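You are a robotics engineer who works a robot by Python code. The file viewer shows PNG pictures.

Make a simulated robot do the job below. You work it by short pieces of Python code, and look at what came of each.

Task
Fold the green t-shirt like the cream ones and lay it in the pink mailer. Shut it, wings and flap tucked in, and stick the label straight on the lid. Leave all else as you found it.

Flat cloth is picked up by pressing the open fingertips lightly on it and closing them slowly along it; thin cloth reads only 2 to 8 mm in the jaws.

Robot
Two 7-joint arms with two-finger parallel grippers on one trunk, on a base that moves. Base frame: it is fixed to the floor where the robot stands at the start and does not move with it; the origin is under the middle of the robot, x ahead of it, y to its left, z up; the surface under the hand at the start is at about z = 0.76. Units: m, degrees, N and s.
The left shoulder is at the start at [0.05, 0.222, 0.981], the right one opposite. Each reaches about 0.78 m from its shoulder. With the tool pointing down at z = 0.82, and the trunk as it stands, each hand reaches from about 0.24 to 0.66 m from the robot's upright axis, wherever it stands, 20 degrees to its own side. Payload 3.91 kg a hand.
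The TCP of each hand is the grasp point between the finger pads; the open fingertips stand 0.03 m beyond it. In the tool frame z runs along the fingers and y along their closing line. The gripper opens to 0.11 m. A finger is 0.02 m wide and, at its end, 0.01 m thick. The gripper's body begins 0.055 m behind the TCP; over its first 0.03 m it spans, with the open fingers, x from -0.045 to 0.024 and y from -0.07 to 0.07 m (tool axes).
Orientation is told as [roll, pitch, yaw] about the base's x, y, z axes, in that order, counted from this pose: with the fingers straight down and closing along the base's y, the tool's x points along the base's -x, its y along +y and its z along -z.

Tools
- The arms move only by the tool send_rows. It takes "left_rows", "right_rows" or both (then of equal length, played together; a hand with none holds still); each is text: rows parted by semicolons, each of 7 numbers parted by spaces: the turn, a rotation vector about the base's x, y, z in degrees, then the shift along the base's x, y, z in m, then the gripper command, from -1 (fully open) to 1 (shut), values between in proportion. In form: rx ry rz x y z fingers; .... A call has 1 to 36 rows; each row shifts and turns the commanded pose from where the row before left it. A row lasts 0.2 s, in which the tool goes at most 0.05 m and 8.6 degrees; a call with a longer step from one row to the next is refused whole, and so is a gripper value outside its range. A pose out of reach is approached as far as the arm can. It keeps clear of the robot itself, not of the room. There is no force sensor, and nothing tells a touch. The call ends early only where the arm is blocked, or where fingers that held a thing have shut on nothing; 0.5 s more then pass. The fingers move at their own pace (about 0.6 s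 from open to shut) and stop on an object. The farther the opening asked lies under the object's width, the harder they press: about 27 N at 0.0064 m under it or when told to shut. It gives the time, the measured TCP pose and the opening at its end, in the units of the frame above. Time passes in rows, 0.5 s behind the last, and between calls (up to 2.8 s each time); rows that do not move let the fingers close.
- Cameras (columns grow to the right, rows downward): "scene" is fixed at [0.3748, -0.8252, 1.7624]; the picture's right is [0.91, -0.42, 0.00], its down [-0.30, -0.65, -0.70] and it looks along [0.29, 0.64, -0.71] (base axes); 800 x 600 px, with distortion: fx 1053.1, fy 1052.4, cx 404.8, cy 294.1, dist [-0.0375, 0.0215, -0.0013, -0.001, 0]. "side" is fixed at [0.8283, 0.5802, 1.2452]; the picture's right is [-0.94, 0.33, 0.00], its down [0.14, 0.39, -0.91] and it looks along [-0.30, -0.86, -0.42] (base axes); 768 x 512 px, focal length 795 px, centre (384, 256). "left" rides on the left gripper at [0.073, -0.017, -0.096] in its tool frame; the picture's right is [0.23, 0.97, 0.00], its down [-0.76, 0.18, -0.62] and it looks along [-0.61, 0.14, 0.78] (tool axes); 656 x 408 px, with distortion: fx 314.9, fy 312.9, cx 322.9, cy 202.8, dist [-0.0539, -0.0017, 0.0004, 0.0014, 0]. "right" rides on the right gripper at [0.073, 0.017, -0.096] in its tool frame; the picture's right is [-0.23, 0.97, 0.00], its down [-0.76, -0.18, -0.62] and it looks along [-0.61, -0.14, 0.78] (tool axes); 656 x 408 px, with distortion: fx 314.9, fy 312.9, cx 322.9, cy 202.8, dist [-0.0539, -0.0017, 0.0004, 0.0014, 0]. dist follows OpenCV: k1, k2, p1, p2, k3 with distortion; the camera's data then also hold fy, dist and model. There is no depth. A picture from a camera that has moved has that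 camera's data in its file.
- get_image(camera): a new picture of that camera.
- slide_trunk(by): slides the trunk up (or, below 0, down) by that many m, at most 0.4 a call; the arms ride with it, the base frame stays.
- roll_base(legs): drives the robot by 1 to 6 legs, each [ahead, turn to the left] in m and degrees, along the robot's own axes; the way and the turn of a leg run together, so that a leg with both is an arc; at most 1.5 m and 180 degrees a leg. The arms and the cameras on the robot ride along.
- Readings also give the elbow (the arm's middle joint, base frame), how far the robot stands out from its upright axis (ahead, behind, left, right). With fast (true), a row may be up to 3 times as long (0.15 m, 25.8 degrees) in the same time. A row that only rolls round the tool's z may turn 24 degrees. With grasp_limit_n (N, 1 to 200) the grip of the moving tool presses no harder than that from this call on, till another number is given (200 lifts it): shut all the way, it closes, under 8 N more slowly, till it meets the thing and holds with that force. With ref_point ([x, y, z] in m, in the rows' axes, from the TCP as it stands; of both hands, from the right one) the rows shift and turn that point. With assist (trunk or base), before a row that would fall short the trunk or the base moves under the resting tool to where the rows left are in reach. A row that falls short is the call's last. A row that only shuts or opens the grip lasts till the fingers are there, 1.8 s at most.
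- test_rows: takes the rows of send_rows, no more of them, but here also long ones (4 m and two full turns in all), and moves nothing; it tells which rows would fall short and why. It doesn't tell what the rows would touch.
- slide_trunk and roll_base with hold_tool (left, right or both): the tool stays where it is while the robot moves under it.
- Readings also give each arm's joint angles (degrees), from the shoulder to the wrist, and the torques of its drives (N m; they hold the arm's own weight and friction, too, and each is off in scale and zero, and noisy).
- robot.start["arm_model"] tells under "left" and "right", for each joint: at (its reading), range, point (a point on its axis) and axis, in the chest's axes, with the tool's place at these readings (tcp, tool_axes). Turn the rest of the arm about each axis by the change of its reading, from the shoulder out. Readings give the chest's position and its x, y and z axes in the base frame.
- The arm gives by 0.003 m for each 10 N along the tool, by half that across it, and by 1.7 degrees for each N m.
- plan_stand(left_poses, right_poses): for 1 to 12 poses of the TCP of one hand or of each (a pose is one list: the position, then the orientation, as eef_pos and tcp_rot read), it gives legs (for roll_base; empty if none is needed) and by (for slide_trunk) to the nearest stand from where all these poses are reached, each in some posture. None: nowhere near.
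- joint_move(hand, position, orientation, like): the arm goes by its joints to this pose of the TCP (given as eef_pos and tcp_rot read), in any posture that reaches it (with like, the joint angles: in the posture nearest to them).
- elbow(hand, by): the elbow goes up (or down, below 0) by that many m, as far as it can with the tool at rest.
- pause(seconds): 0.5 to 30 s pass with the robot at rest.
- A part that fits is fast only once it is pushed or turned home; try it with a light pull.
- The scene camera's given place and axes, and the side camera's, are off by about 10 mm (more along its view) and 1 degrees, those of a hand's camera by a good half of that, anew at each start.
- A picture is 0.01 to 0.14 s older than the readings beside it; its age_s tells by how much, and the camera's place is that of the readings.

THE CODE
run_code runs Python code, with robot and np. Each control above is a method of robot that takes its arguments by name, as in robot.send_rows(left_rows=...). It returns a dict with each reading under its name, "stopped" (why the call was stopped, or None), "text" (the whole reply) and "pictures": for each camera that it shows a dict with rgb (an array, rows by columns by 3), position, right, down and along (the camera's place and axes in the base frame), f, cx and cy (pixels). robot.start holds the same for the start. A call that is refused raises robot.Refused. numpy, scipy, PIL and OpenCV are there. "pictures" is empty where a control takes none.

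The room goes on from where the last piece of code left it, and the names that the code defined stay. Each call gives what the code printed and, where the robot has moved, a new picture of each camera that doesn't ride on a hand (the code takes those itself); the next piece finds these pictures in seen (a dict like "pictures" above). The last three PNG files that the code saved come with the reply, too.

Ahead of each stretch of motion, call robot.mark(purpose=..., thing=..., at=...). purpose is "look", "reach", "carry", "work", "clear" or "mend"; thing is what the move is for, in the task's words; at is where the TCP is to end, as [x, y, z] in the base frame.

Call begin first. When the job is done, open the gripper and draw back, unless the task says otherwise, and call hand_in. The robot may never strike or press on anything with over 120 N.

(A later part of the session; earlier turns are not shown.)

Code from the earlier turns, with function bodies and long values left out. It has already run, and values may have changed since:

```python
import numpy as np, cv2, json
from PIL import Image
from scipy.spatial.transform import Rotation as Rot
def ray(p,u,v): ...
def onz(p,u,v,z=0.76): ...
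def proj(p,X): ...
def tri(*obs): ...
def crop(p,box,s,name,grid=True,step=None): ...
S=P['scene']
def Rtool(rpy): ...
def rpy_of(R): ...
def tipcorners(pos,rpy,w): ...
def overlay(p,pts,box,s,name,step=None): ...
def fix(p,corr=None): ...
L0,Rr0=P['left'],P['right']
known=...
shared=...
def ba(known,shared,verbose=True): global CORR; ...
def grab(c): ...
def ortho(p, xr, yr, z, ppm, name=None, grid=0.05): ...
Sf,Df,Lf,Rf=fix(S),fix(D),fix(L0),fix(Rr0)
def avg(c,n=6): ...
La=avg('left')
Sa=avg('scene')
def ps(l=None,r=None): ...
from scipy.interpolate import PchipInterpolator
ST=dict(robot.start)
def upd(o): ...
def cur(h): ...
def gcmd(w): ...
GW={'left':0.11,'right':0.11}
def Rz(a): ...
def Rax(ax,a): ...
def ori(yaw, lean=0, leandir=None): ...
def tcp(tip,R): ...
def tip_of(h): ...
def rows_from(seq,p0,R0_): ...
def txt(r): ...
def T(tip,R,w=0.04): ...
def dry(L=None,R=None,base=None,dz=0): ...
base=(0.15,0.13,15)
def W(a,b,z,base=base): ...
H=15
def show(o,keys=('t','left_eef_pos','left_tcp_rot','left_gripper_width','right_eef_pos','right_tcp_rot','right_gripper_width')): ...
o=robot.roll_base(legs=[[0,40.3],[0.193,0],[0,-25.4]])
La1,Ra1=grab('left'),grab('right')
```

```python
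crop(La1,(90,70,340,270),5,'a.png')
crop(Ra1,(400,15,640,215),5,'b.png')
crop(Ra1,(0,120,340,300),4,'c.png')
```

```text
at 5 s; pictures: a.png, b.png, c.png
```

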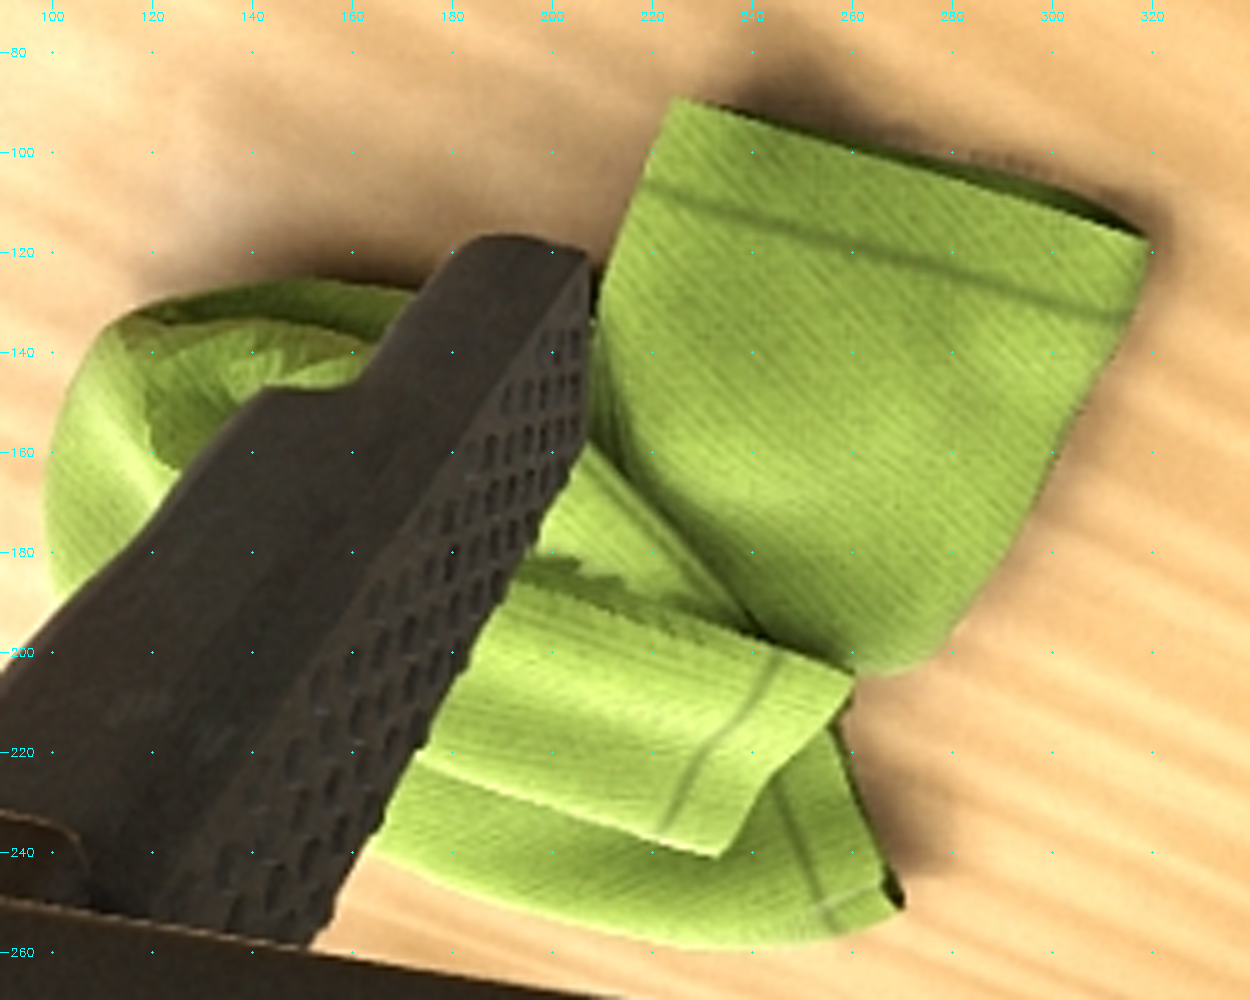

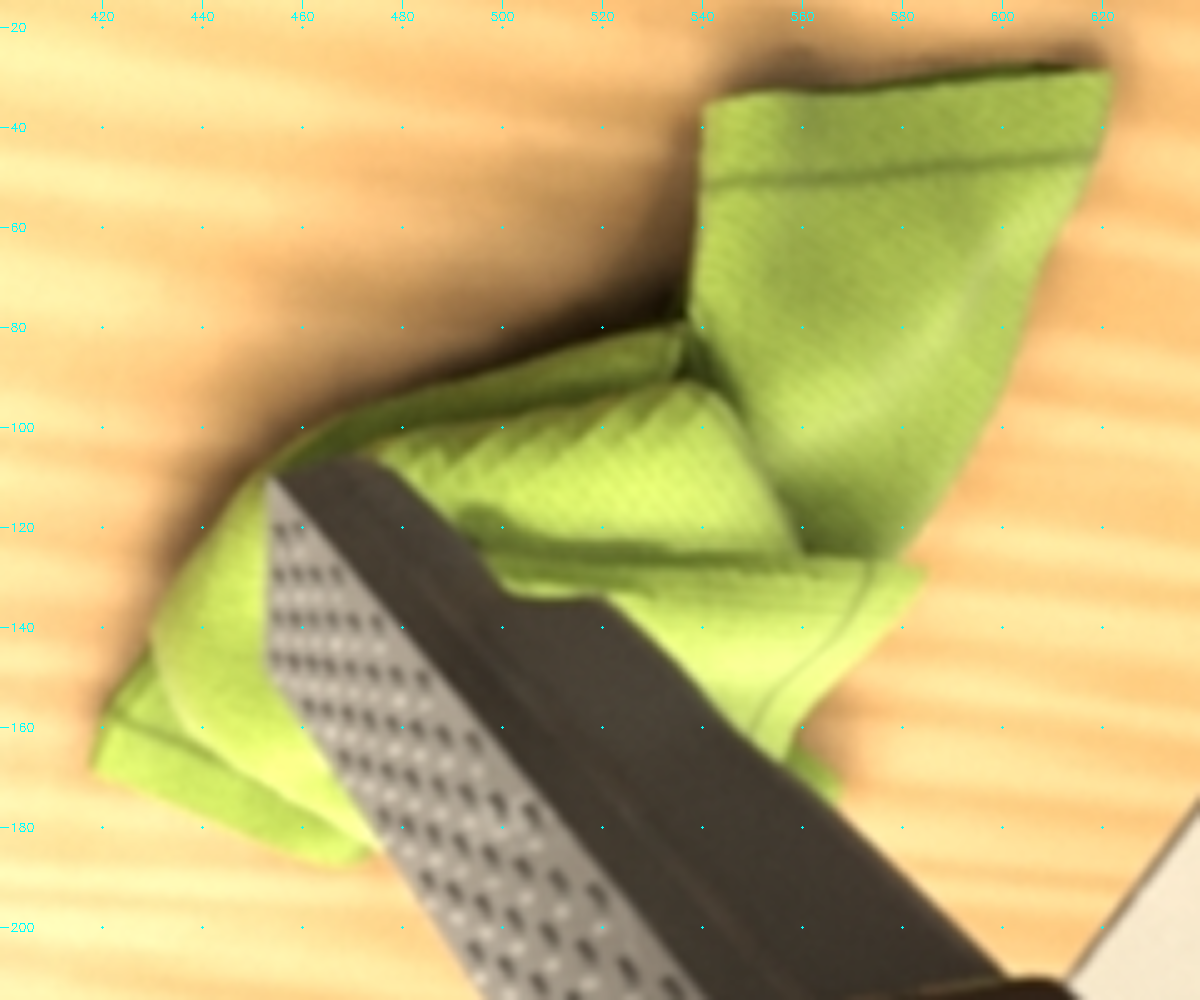

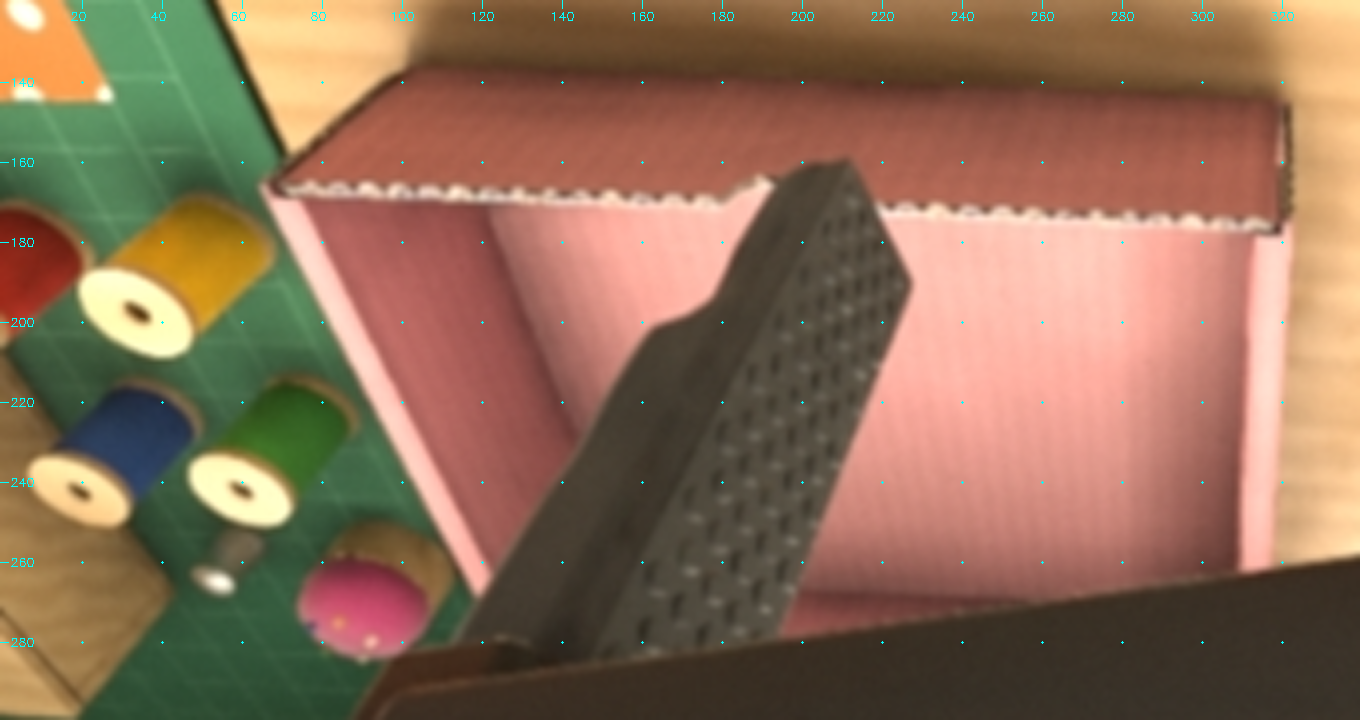

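```python
L1,R1=La1['raw'],Ra1['raw']
shared['ys'][0].append((R1,34,197.5));shared['gs'][0].append((R1,59.7,242));shared['bs'][0].append((R1,19.5,242.3))
shared['bfr'][0].append((R1,65,166));shared['bfl'][0].append((R1,322,175));shared['bflb'][0].append((R1,322,145))
shared['oc3']=([(R1,28,144.5),(S,426.5,566.3)],0.761)
shared['tc2']=([(L1,546,64),(L0,650,180)],0.76)
shared['A1']=([(L1,224.5,88.5),(R1,540.5,35),(S,154,263.5)],None)
shared['A2']=([(L1,319.5,117),(R1,622,28.5),(S,128.3,231)],None)
shared['H1']=([(L1,261,204.5),(R1,585,128.5),(S,190.5,201)],None)
shared['H2']=([(L1,270.5,251),(S,237,182)],None)
shared['B1']=([(R1,417.5,168.5),(S,281,273)],None)
shared['B2']=([(R1,469,188),(S,280.5,232)],None)
pts=ba(known,shared)
```

```text
scene [-1.4289  0.7957 -0.7426] [-0.0016 -0.0023  0.0023]
side [-0.1647  0.9475 -0.0267] [ 0.002  -0.0019  0.0002]
left [-0.187   0.0389  0.1211] [-0.0039 -0.0036  0.0026]
right [-0.1539  0.3406 -0.2839] [-0.0039  0.0038  0.0008]
k side [0.1 0.5]; k side [0.8 0. ]; k side [-0.1  0.5]; k side [ 1.  -0.1]; k side [0.5 0.1]; k side [-1.  -0.9]; k side [-0.3  0.5]; k side [-0.4 -0.3]; k scene [ 0.3 -0. ]; k scene [-0.5 -0.1]; k left [0.3 0.1]; k left [0.  0.5]; k left [-0.1 -1.6]; k left [-0.2  0.2]; k right [-0.2 -1. ]; k right [-0.2  1.1]; k right [-0.2 -0.6]; k right [0.3 1.5]; 
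ys [ 0.6904 -0.3278  0.7986] [[0.1, -0.1], [0.1, 0.3], [-0.2, 0.1]]
gs [ 0.7653 -0.3311  0.7986] [[0.0, -0.0], [0.0, -0.0], [0.0, -0.1]]
bs [ 0.7703 -0.393   0.7985] [[0.1, -0.1], [0.1, 0.2], [-0.2, -0.1]]
rs [ 0.695 -0.395  0.799] [[0.2, -0.1], [0.3, 0.0]]
oc1 [ 0.3879 -0.3399  0.7595] [[-0.1, 0.3], [0.3, 0.1]]
oc2 [ 0.3866 -0.5924  0.7595] [[0.0, 0.0], [0.1, -0.2]]
tc [ 0.3565 -0.2936  0.7572] [[-0.1, 0.3], [0.4, -0.0]]
stem [ 0.4857 -0.1026  0.7948] [[0.4, 0.2], [0.1, -0.2], [0.2, -0.2]]
n1 [ 0.4185 -0.1776  0.7881] [[-0.4, 0.3], [0.0, 0.1], [0.2, 0.9], [0.1, -0.2]]
n2 [ 0.5008 -0.2027  0.7916] [[-0.2, -0.2], [-1.5, 0.1], [0.7, 0.0], [-0.4, -0.8]]
bfr [ 0.6271 -0.242   0.8236] [[-0.1, 0.1], [-0.5, -0.6], [0.3, -0.4]]
bfl [0.6273 0.0091 0.8231] [[-0.3, -0.5], [-0.0, 0.3], [-0.6, -0.0]]
bflb [0.6282 0.011  0.7607] [[0.3, 0.9], [-0.1, -0.4], [1.2, 0.0]]
bbl [0.8537 0.008  0.8234] [[1.0, -0.3], [0.5, 0.1]]
bbr [ 0.8516 -0.2438  0.8234] [[-1.0, 0.3], [-1.0, -0.2]]
oc3 [ 0.6422 -0.3409  0.7575] [[-0.2, -0.1], [0.1, -0.2]]
tc2 [0.3585 0.4209 0.756 ] [[-0.4, -0.1], [0.6, 0.2]]
A1 [0.5    0.2029 0.766 ] [[-0.1, 0.2], [0.1, 0.1], [-0.4, 0.4]]
A2 [0.486  0.282  0.7633] [[0.0, -0.1], [-0.1, -0.0], [0.1, -0.3]]
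H1 [0.5746 0.2694 0.7954] [[-0.0, 0.8], [0.0, -0.5], [0.0, 0.5]]
H2 [0.6516 0.3081 0.773 ] [[0.0, 0.1], [-0.1, 0.2]]
B1 [0.6502 0.1225 0.7643] [[-0.3, -0.8], [0.4, -0.9]]
B2 [0.6749 0.1932 0.7661] [[0.1, 0.1], [-0.0, 0.1]]
at 5 s; pictures: none, as the robot has not moved
```

```python
from scipy.interpolate import CubicSpline, Akima1DInterpolator
from scipy.spatial.transform import Slerp
def spline(h,wps,ts,start=None):
    # wps: (tcp,R,w) at row numbers ts; smooth start and stop
    p0,Q0=start or cur(h);n=ts[-1];t=np.array([0]+list(ts),float)
    Pp=np.array([p0]+[w[0] for w in wps]);Ws=[GW[h]]+[w[2] for w in wps]
    Qs=Rot.from_matrix(np.array([Q0]+[w[1] for w in wps]))
    rv=np.vstack([np.zeros(3),np.cumsum([(Qs[i+1]*Qs[i].inv()).as_rotvec() for i in range(len(wps))],0)])
    from scipy.interpolate import CubicHermiteSpline
    def herm(Y):
        if len(t)>2: d=PchipInterpolator(t,Y).derivative()(t)
        else: d=np.zeros_like(Y)
        d[0]=0.35*(Y[1]-Y[0])/(t[1]-t[0]);d[-1]=0.2*(Y[-1]-Y[-2])/(t[-1]-t[-2])
        return CubicHermiteSpline(t,Y,d)
    k=np.arange(1,n+1);pos=herm(Pp)(k)
    ang=np.concatenate([[0],np.cumsum(np.linalg.norm(np.diff(rv,axis=0),axis=1)+1e-6)])
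    a=np.clip(herm(ang[:,None])(k)[:,0],0,ang[-1]);Rs=Slerp(ang,Qs)(a).as_matrix()
    ws=np.interp(k,t,Ws)
    return [(pos[i],Rs[i],ws[i]) for i in range(n)]
LAST={}
def play(L=None,R=None,test=True,quiet=False,**kw):
    n=max(len(s) for s in(L,R) if s);a={}
    for h,s in(('left',L),('right',R)):
        if not s: continue
        s=list(s)+[s[-1]]*(n-len(s));r=rows_from(s,*cur(h))
        ms,mr=np.linalg.norm(r[:,3:6],axis=1).max(),np.linalg.norm(r[:,:3],axis=1).max()
        if not kw.get('fast') and (ms>0.05 or mr>8.6): raise ValueError(f'{h} step {ms:.3f} {mr:.1f}')
        a[h+'_rows']=txt(r)
    if test:
        t_=robot.test_rows(**a)['text']
        if 'every row is in reach' not in t_: raise ValueError(t_)
    o=robot.send_rows(**a,**kw);upd(o)
    for h,s in(('left',L),('right',R)):
        if s:
            GW[h]=s[-1][2];LAST[h]=s[-1]
            if not quiet: print(h,'tip',tip_of(h),'err',np.round((cur(h)[0]-s[-1][0])*1000,1),'w',o[h+'_gripper_width'],'q',o[h+'_joint angles'],'tau',o[h+'_joint torques'])
    if o['stopped'] or not quiet: print('t',o['t'],'stopped',o['stopped'],'chest z',o['chest position'][2])
    extra=[k for k in o if k not in robot.start and k not in('text','pictures')]
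    for k in extra: print(k,o[k])
    return o
def both(name='a.png',s=1.5):
    a,b=grab('left'),grab('right')
    Image.fromarray(cv2.resize(np.vstack([a['rgb'],b['rgb']]),None,fx=s,fy=s,interpolation=cv2.INTER_CUBIC)).save(name);return a,b
RA=ori(10,8);RB=ori(-19)
gA=np.array([0.508,0.2595,0.76]);gB=np.array([0.651,0.154,0.76])
robot.mark(purpose='reach',thing='green t-shirt sleeves',at=tcp(gA,RA).tolist())
o=play(spline('left',[T(gA+[-0.006,0,0.04],RA,0.036)],[9]),spline('right',[T(gB+[-0.02,-0.03,0.115],ori(-10),0.05),T(gB+[0.003,0,0.055],RB,0.033)],[6,9]))
La2,Ra2=both()
```

```text
left tip [0.5023 0.2598 0.8   ] err [ 0.2  0.3 -0. ] w 0.036 q [99.4, 23.8, -92.7, 113.5, 90.2, -86.7, 84.0] tau [11.81, 1.04, 6.45, -0.69, -0.04, 0.14, 0.12]
right tip [0.654  0.1539 0.8145] err [-0.  -0.2 -0.5] w 0.033 q [115.5, 22.4, -118.7, 83.0, -63.6, 76.1, -94.0] tau [14.84, -0.09, 5.72, -2.51, -0.07, 0.01, -0.03]
t 7.0 stopped None chest z 0.982
left joints allow a turn about the tool's z of [250.0, -90.0]
right joints allow a turn about the tool's z of [280.0, -80.0]
at 7 s; pictures: scene, side, a.png
```

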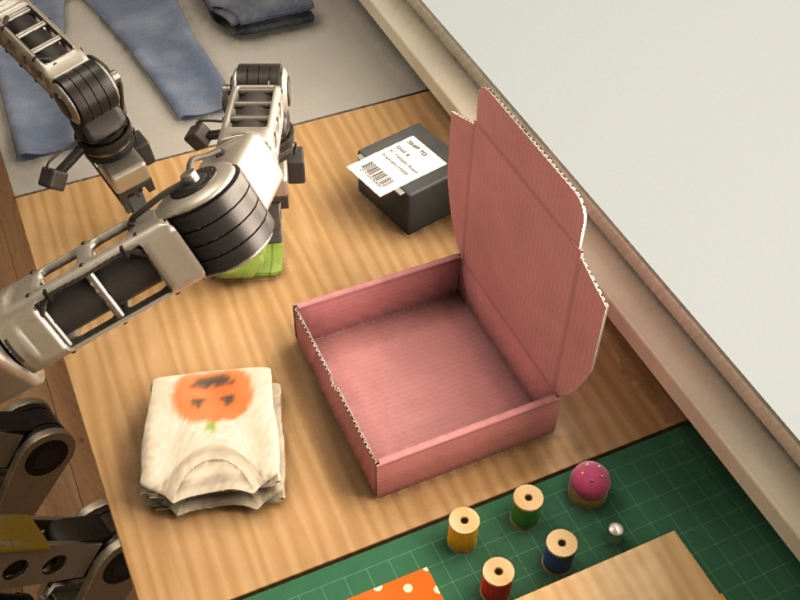

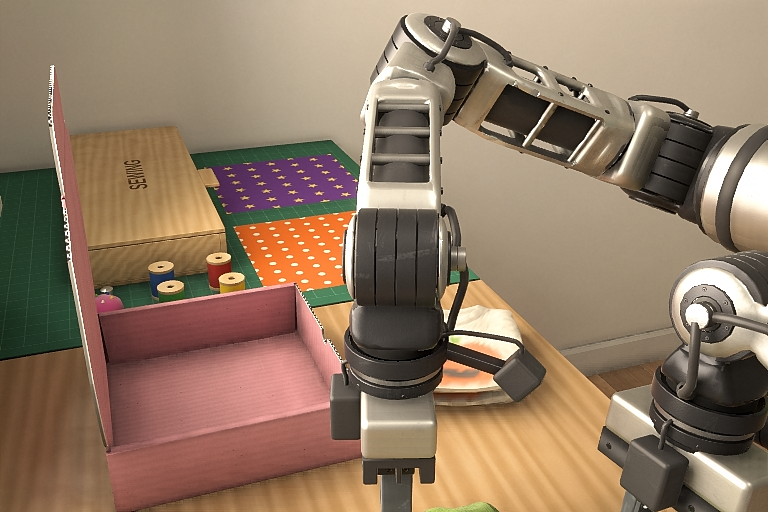

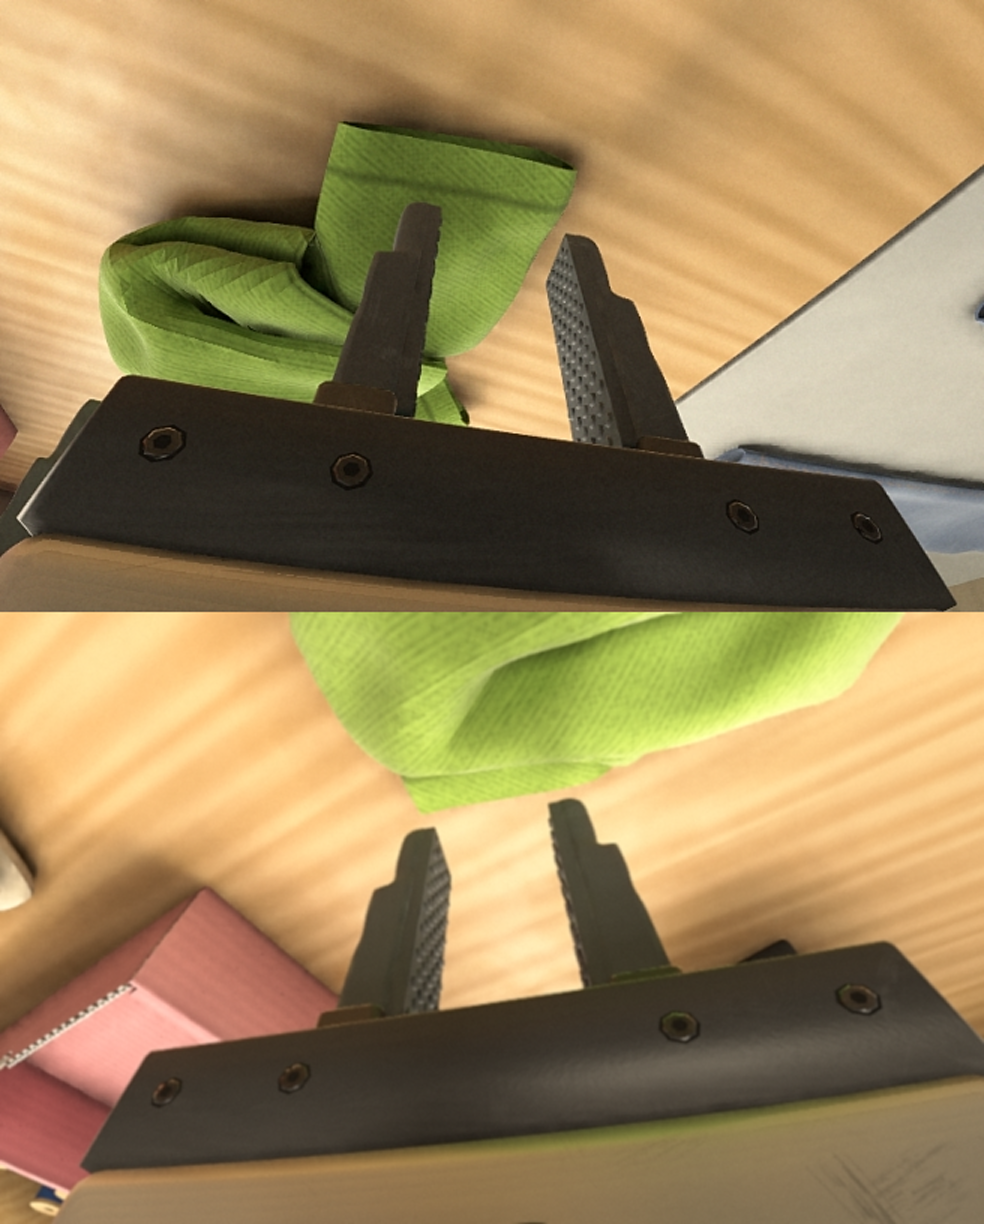

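```python
def foot(tip,R,w):
    out=[]
    for s in(1,-1):
        out.append(np.array([np.array(tip)+R@np.array([x,s*(w/2+y),0]) for x,y in((.01,0),(.01,.01),(-.01,.01),(-.01,0))]))
    return out
def draw_ortho(p,xr,yr,z,ppm,polys,name):
    ortho(p,xr,yr,z,ppm,name,grid=0.02 if xr[1]-xr[0]<0.25 else 0.05);im=np.array(Image.open(name))
    for q in polys:
        q=np.array(q);pp=np.stack([(yr[1]-q[:,1])*ppm,(xr[1]-q[:,0])*ppm],1).round().astype(np.int32)
        cv2.polylines(im,[pp],True,(255,0,0),1)
    Image.fromarray(im).save(name);return im
fB=foot(gB,RB,0.033)
a=draw_ortho(Ra2,(0.58,0.70),(0.09,0.23),0.765,5000,fB,'a.png');b=draw_ortho(Sa if False else fix(Sa['raw']|{'rgb':Sa['rgb']}),(0.58,0.70),(0.09,0.23),0.765,5000,fB,'a.png')
c=draw_ortho(La2,(0.45,0.57),(0.18,0.32),0.765,5000,foot(gA,RA,0.036),'a.png')
Image.fromarray(np.hstack([a,b])).save('a.png');Image.fromarray(c).save('b.png')
print(tri((Ra2,283,134),(fix(S),281,273)),tri((La2,226,81.5),(fix(S),154,263.5)),tri((La2,384,113),(fix(S),128.3,231)))
```

```text
(array([0.6505, 0.1217, 0.7641]), [0.0012, 0.0012]) (array([0.5007, 0.2034, 0.7662]), [0.0002, 0.0002]) (array([0.4863, 0.2824, 0.763 ]), [0.0007, 0.0007])
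at 7 s; pictures: a.png, b.png
```

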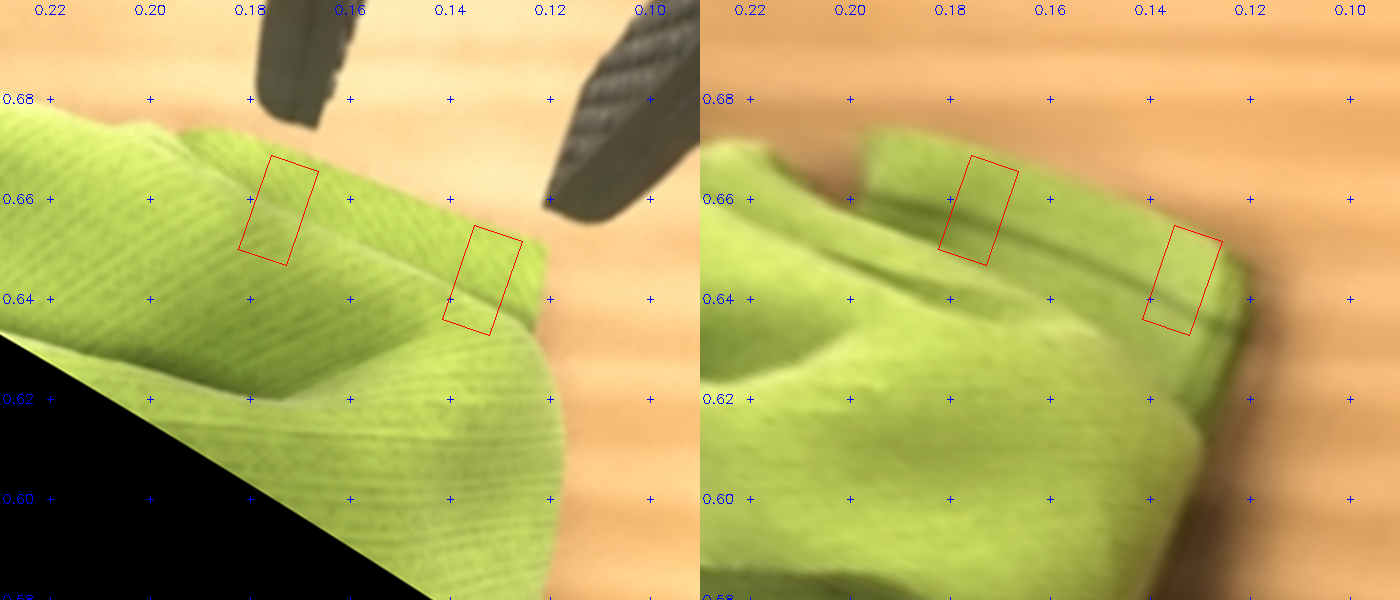

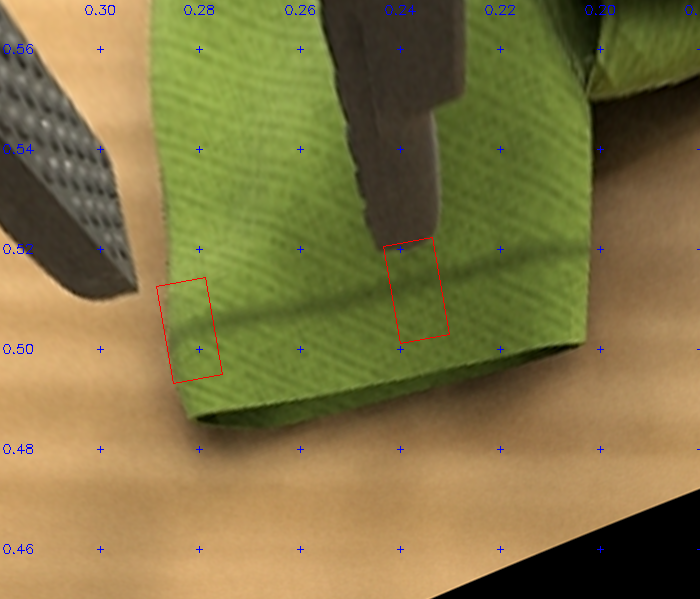

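```python
RA=ori(10,3);gA=np.array([0.508,0.2595,0.7595]);gB=np.array([0.6515,0.1545,0.759])
o=play(spline('left',[T(gA+[0,0,0.008],RA,0.036),T(gA,RA,0.036)],[3,6]),spline('right',[T(gB+[0.001,0,0.01],RB,0.033),T(gB,RB,0.033)],[3,6]))
La3,Ra3=both()
```

```text
left tip [0.5081 0.2585 0.7645] err [-0.1 -0.8  4.9] w 0.0357 q [94.5, 22.6, -94.6, 108.2, 90.0, -85.0, 79.8] tau [8.56, 0.35, 3.59, -0.29, -0.09, 0.33, 0.09]
right tip [0.6517 0.1547 0.7625] err [0.1 0.1 3.5] w 0.033 q [110.3, 22.1, -120.5, 84.6, -68.1, 70.3, -91.9] tau [12.19, -0.35, 3.67, -1.39, 0.08, 0.14, -0.03]
t 8.5 stopped None chest z 0.9822
left joints allow a turn about the tool's z of [250.0, -90.0]
right joints allow a turn about the tool's z of [270.0, -80.0]
at 9 s; pictures: scene, side, a.png
```

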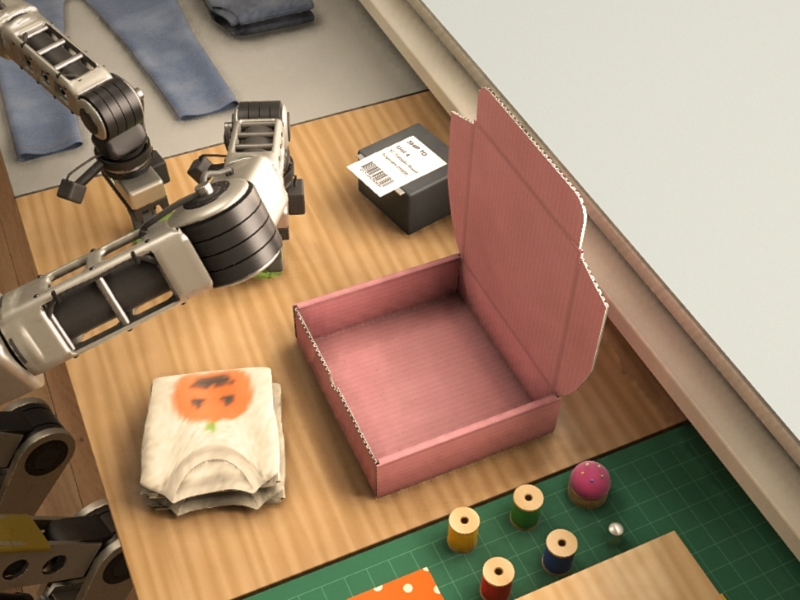

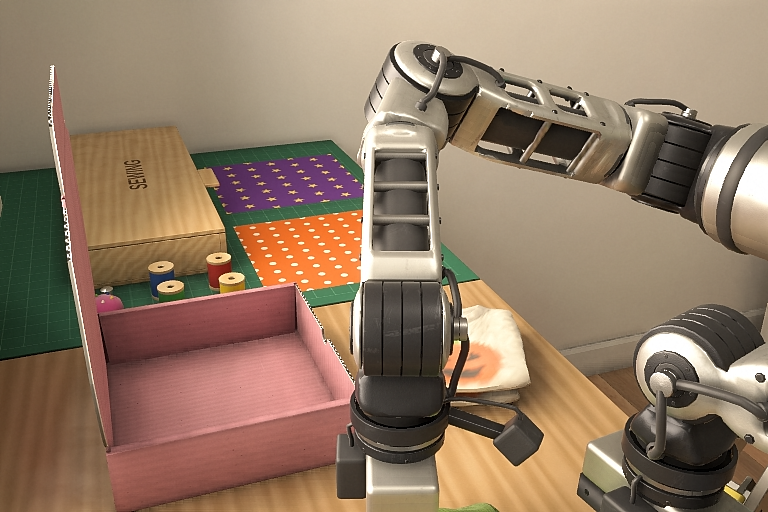

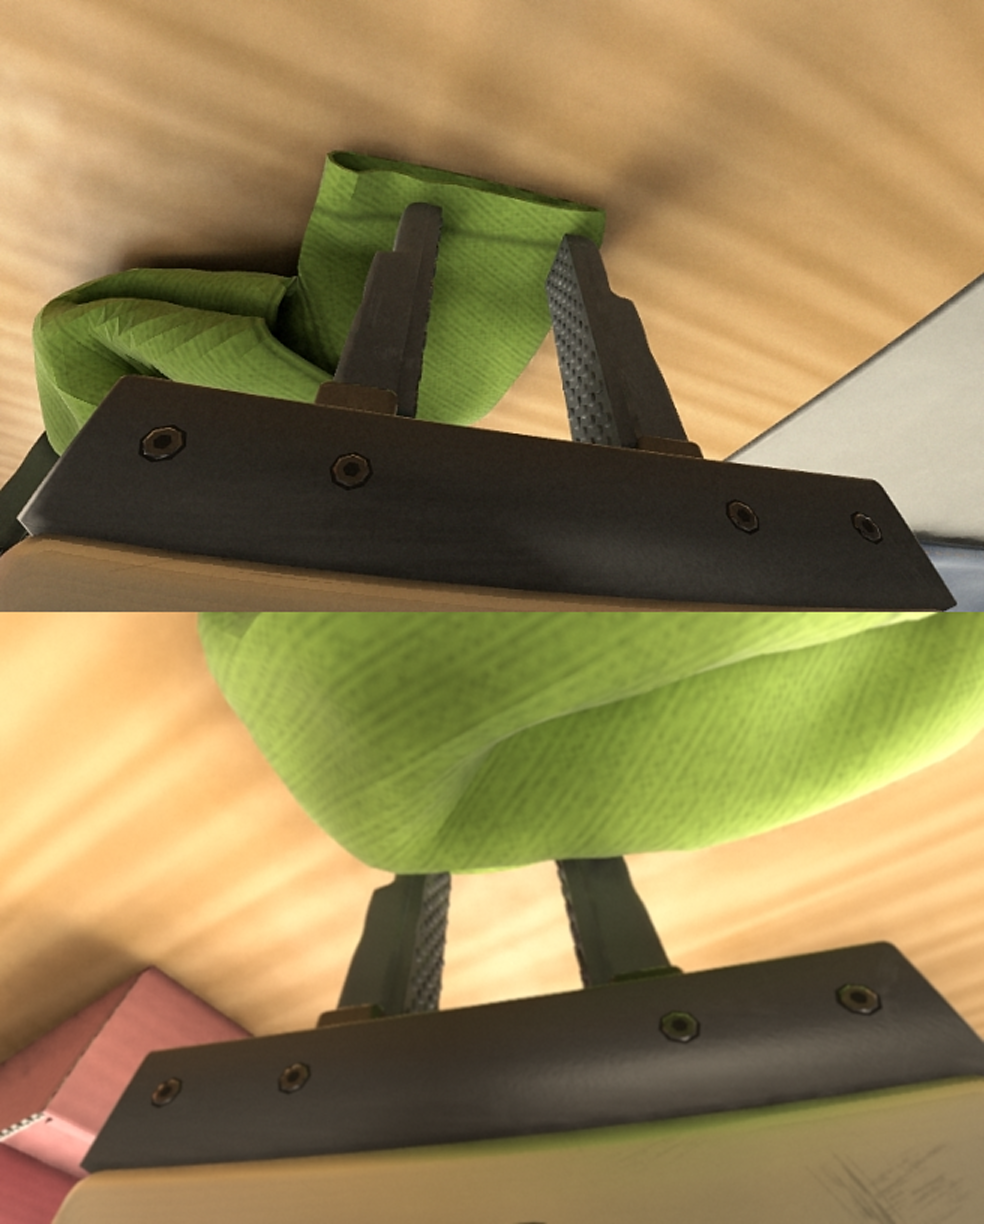

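```python
def hold(h,ws,dz=0):
    p,R=cur(h);n=len(ws);return [(p+[0,0,dz*(i+1)/n],R,w) for i,w in enumerate(ws)]
o=play(hold('left',[0.032,0.028,0.024,0.020,0.016,0.012,0,0]),hold('right',[0.029,0.026,0.0225,0.019,0.0155,0.012,0,0]),test=False)
La3,Ra3=both()
```

```text
left tip [0.5083 0.2571 0.7646] err [ 0.2 -1.4  0.1] w 0.0043 q [95.3, 22.2, -95.3, 108.1, 90.5, -84.4, 79.8] tau [8.8, 0.94, 2.81, -0.61, -0.01, -0.36, 0.1]
right tip [0.6516 0.1546 0.7625] err [-0.1  0.1  0. ] w 0.0043 q [110.3, 21.8, -120.5, 84.3, -68.0, 70.9, -91.6] tau [12.14, -0.9, 4.03, -1.97, 0.05, 0.07, -0.05]
t 16.3 stopped None chest z 0.9814
left joints allow a turn about the tool's z of [250.0, -90.0]
right joints allow a turn about the tool's z of [270.0, -80.0]
at 16 s; pictures: scene, side, a.png
```

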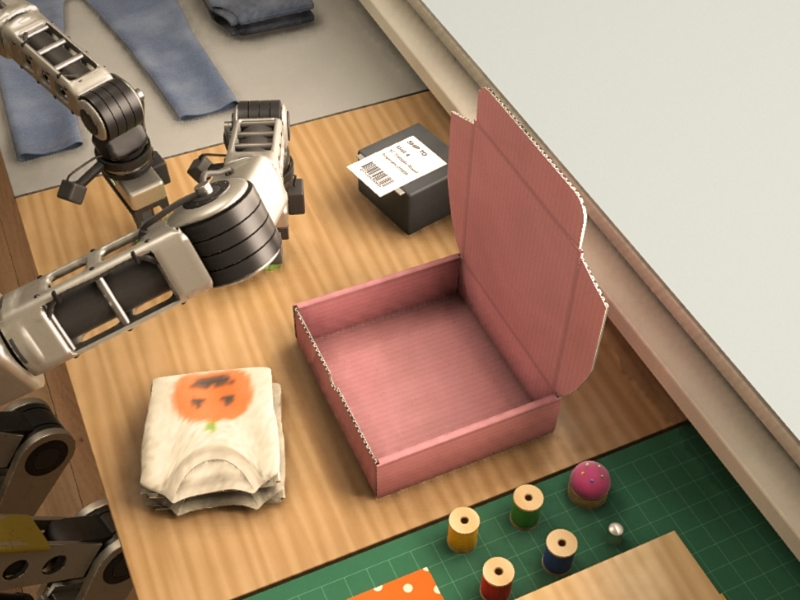

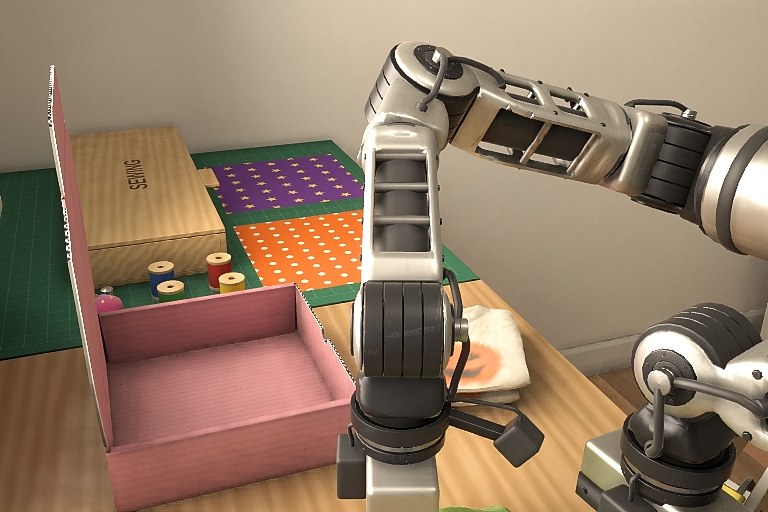

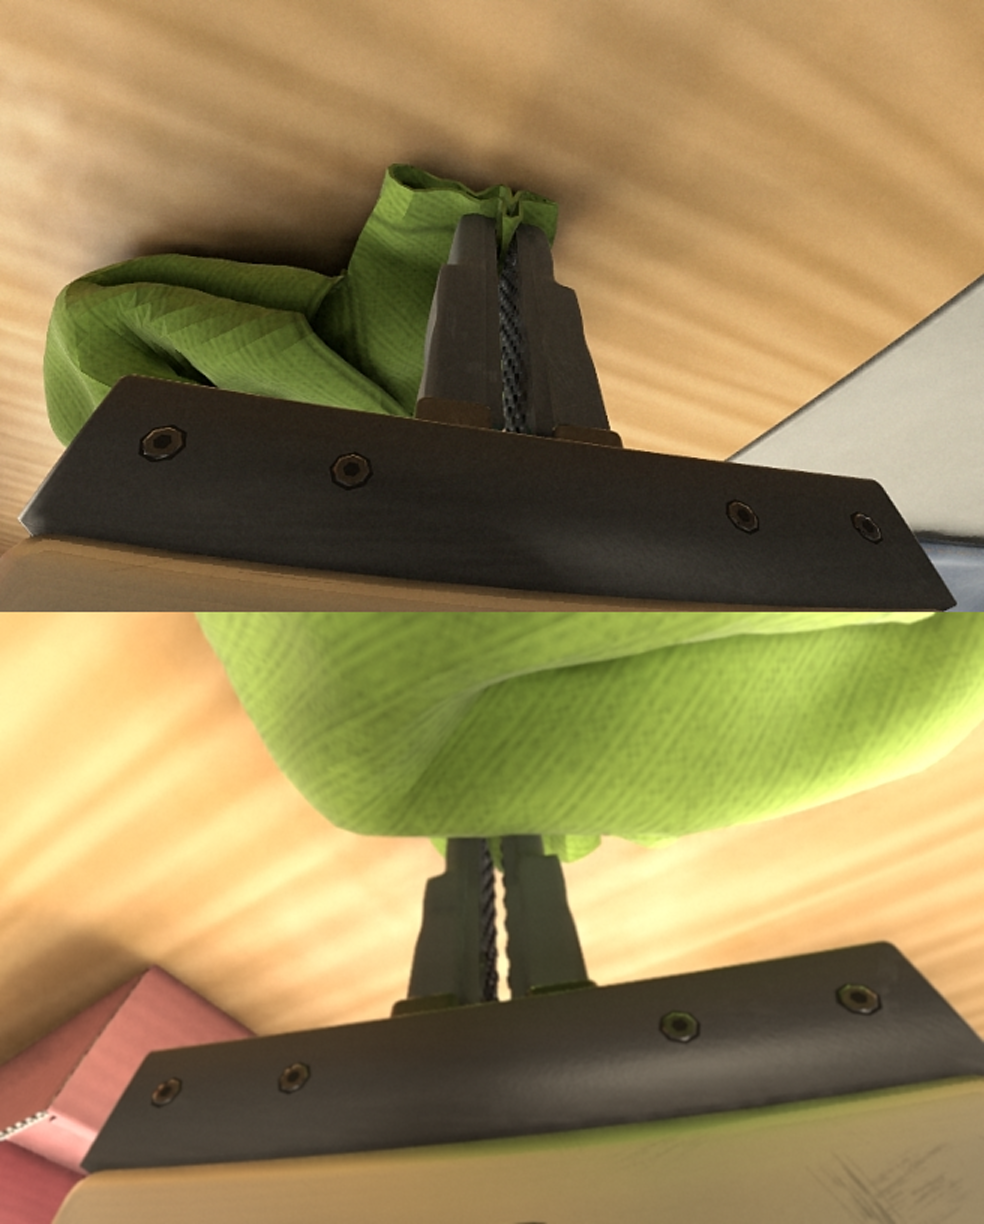

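```python
CMD={'left':(tcp(gA,RA),RA),'right':(tcp(gB,RB),RB)}
def meas(h): return np.array(ST[h+'_eef_pos'],float),Rtool(ST[h+'_tcp_rot'])
def cur(h): return CMD[h]
def sync(hs=('left','right')):
    for h in hs: CMD[h]=meas(h)
def tip_of(h):
    p,R=meas(h);return p+0.03*R[:,2]
def play(L=None,R=None,test=True,quiet=False,**kw):
    n=max(len(s) for s in(L,R) if s);a={}
    for h,s in(('left',L),('right',R)):
        if not s: continue
        s=list(s)+[s[-1]]*(n-len(s));r=rows_from(s,*cur(h))
        ms,mr=np.linalg.norm(r[:,3:6],axis=1).max(),np.linalg.norm(r[:,:3],axis=1).max()
        if not kw.get('fast') and (ms>0.05 or mr>8.6): raise ValueError(f'{h} step {ms:.3f} {mr:.1f}')
        a[h+'_rows']=txt(r)
    if test:
        t_=robot.test_rows(**a)['text']
        if 'every row is in reach' not in t_: raise ValueError(t_)
    o=robot.send_rows(**a,**kw);upd(o)
    for h,s in(('left',L),('right',R)):
        if s:
            GW[h]=s[-1][2];CMD[h]=(s[-1][0],s[-1][1])
            p,Q=meas(h)
            if not quiet: print(h,'tip',tip_of(h),'err mm',np.round((p-s[-1][0])*1000,1),'deg',np.round(np.degrees(Rot.from_matrix(Q@s[-1][1].T).as_rotvec()),1),'w',o[h+'_gripper_width'],'q',o[h+'_joint angles'])
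    if o['stopped'] or not quiet: print('t',o['t'],'stopped',o['stopped'],'chest z',o['chest position'][2])
    for k in o:
        if k not in robot.start and k not in('text','pictures') and 'allow a turn' not in k: print(k,o[k])
    if o['stopped']: sync([h for h,s in(('left',L),('right',R)) if s])
    return o
Sx=grab('scene');bx,by,bh=ST['robot x, y, heading']
for uv in[(45,450),(70,445),(105,580),(125,575),(20,530)]:
    o_,r=ray(Sx,*uv);o2=Rz(-bh)@(o_-[bx,by,0]);r2=Rz(-bh)@r
    print(uv,[o2+r2*(y-o2[1])/r2[1] for y in(-0.05,-0.08)])
print('table edge ahead of axis',(0.355-bx)/np.cos(np.radians(bh)))
crop(Sx,(0,380,160,600),4,'a.png')
```

```text
(45, 450) [array([ 0.141 , -0.05  ,  0.5742]), array([ 0.1353, -0.08  ,  0.6128])]
(70, 445) [array([ 0.1742, -0.05  ,  0.5558]), array([ 0.1674, -0.08  ,  0.595 ])]
(105, 580) [array([ 0.1514, -0.05  ,  0.1974]), array([ 0.1454, -0.08  ,  0.2483])]
(125, 575) [array([ 0.184 , -0.05  ,  0.1754]), array([ 0.1769, -0.08  ,  0.227 ])]
(20, 530) [array([ 0.0686, -0.05  ,  0.4432]), array([ 0.0652, -0.08  ,  0.4862])]
table edge ahead of axis 0.21844998752782047
at 16 s; pictures: a.png
```

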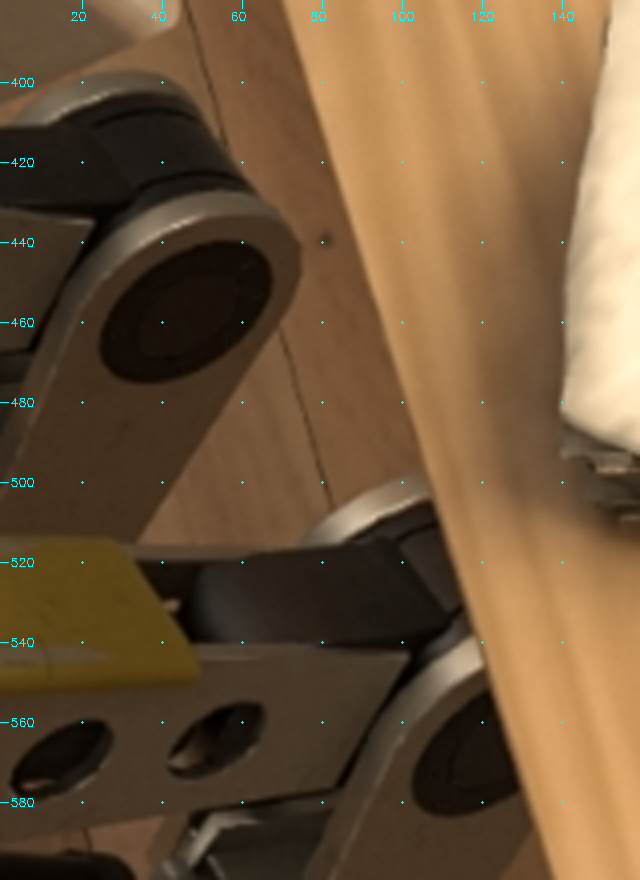

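```python
base=tuple(ST['robot x, y, heading']);H=base[2]
def W(a,b,z): 
    bx,by,bh=ST['robot x, y, heading'];return Rz(bh)@np.array([a,b,z])+[bx,by,0]
def toR(p):
    bx,by,bh=ST['robot x, y, heading'];return Rz(-bh)@(np.array(p)-[bx,by,0])
print(toR(gA),toR(gB))
robot.mark(purpose='work',thing='green t-shirt (lift and spread)',at=W(0.45,0.15,1.18).tolist())
c0=np.array(ST['chest position'])
o=upd(robot.slide_trunk(by=0.12));print(o['stopped'],o['chest position'],o['left_eef_pos'],o['right_eef_pos']);sync()
L=spline('left',[T(W(0.40,0.085,0.97),ori(H-40),0),T(W(0.45,0.15,1.14),ori(H-90),0)],[6,15])
R=spline('right',[T(W(0.49,-0.135,0.97),ori(H-58),0),T(W(0.45,-0.15,1.14),ori(H-90),0)],[6,15])
o=play(L,R)
La4,Ra4=both()
```

```text
[0.3865 0.0326 0.7595] [ 0.4963 -0.1073  0.759 ]
None [0.1447, 0.1242, 1.1009] [0.5063, 0.2587, 0.9089] [0.6514, 0.1544, 0.9092]
left tip [0.5378 0.3899 1.1407] err mm [0.6 0.1 0.7] deg [0.3 0.2 0.3] w 0.0039 q [128.5, 28.6, -99.1, 77.1, 121.0, -107.1, -39.4]
right tip [0.6182 0.1011 1.1408] err mm [-0.5  0.2  0.8] deg [ 0.1 -0.3  0.1] w 0.0043 q [140.5, 25.7, -118.6, 78.0, -46.7, 97.5, -46.5]
t 21.9 stopped None chest z 1.1016
at 22 s; pictures: scene, side, a.png
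```

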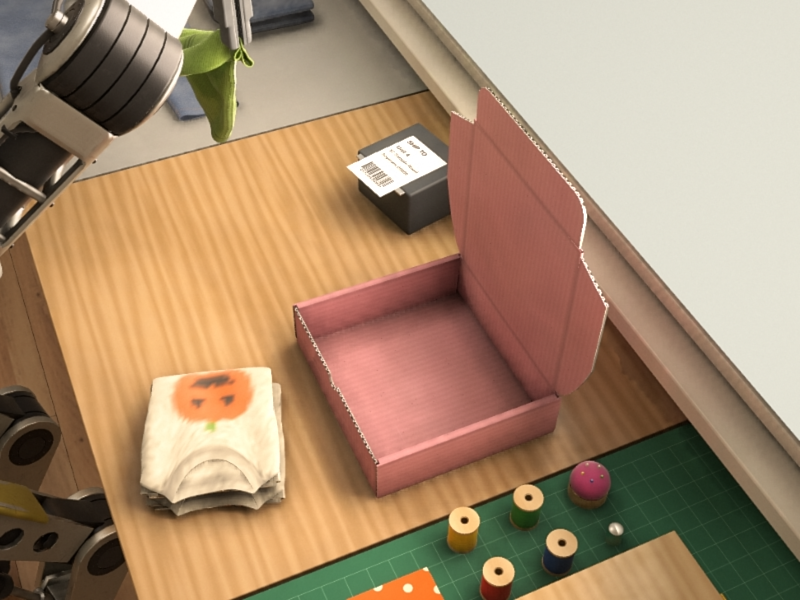

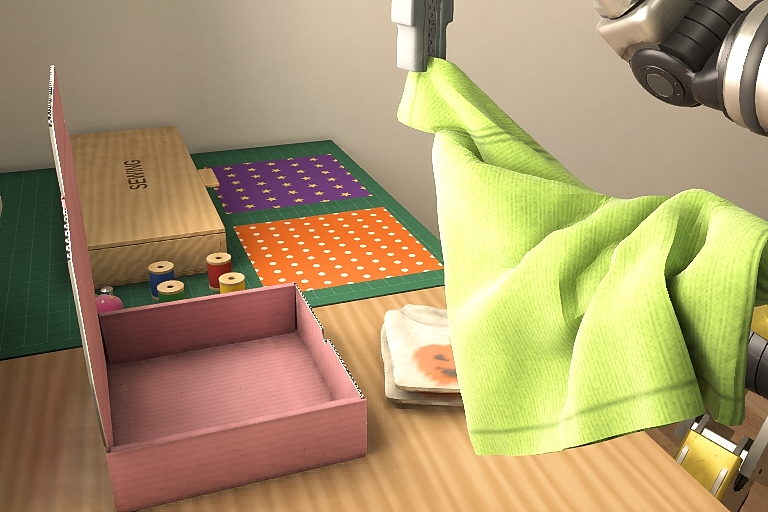

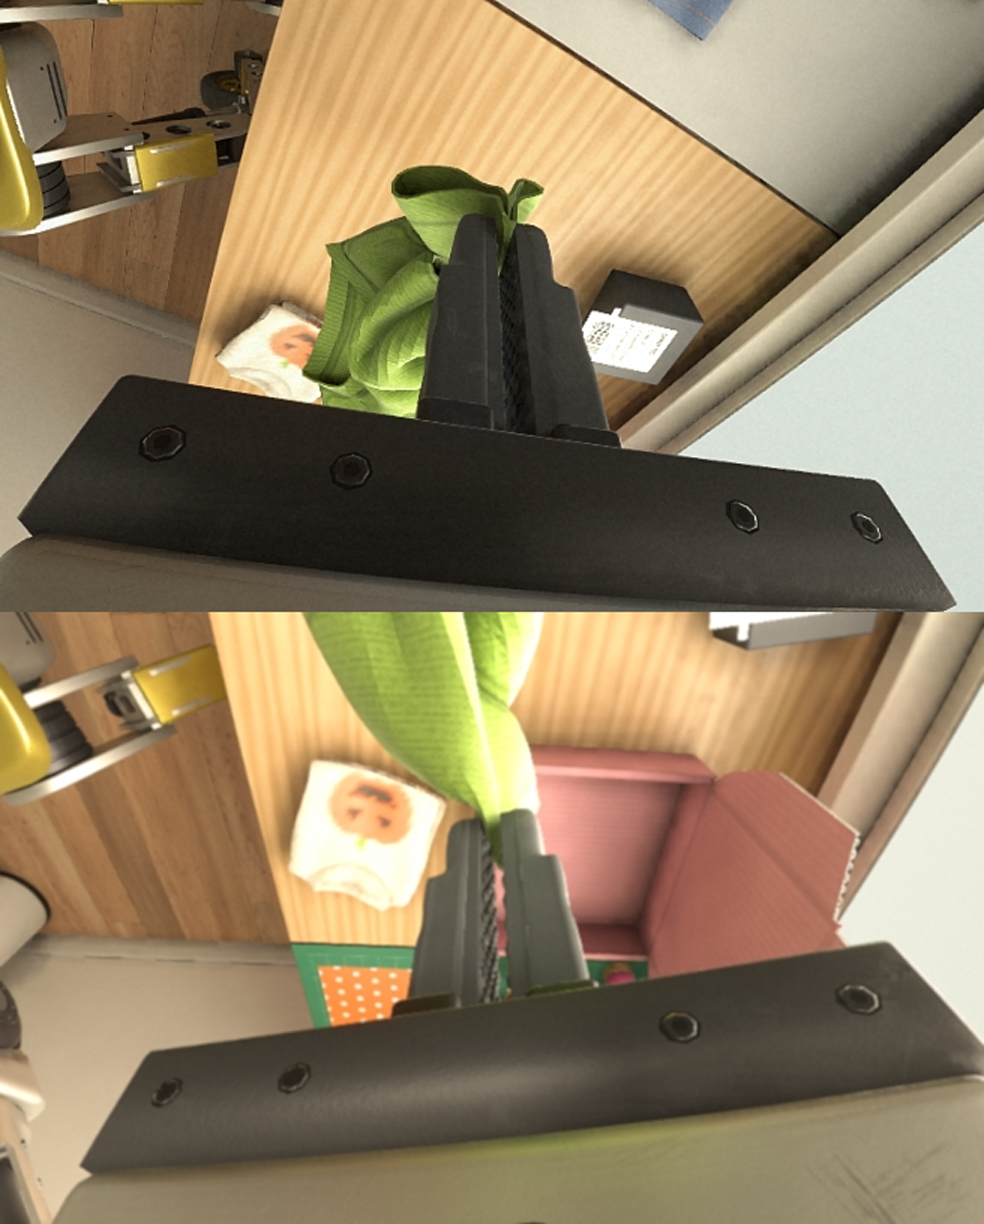

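```python
S4=avg('scene');D4=avg('side');La4=avg('left');Ra4=avg('right')
crop(La4,(180,95,380,290),6,'a.png')
crop(S4,(150,0,290,150),7,'b.png')
crop(D4,(370,30,768,480),2.5,'c.png')
print(tri((S4,222,141),(D4,476,454)))
for uv in[(218,163),(203,247)]:
    o_,r=ray(La4,*uv);print([toR(o_+r*(z-o_[2])/r[2]) for z in(1.1,1.05,1.0)])
```

```text
(array([0.6224, 0.2209, 0.92  ]), [0.0045, 0.0045])
[array([0.3909, 0.1126, 1.1   ]), array([0.379 , 0.0788, 1.05  ]), array([0.3672, 0.0449, 1.    ])]
[array([0.3819, 0.035 , 1.1   ]), array([ 0.3672, -0.0227,  1.05  ]), array([ 0.3526, -0.0804,  1.    ])]
at 22 s; pictures: a.png, b.png, c.png
```

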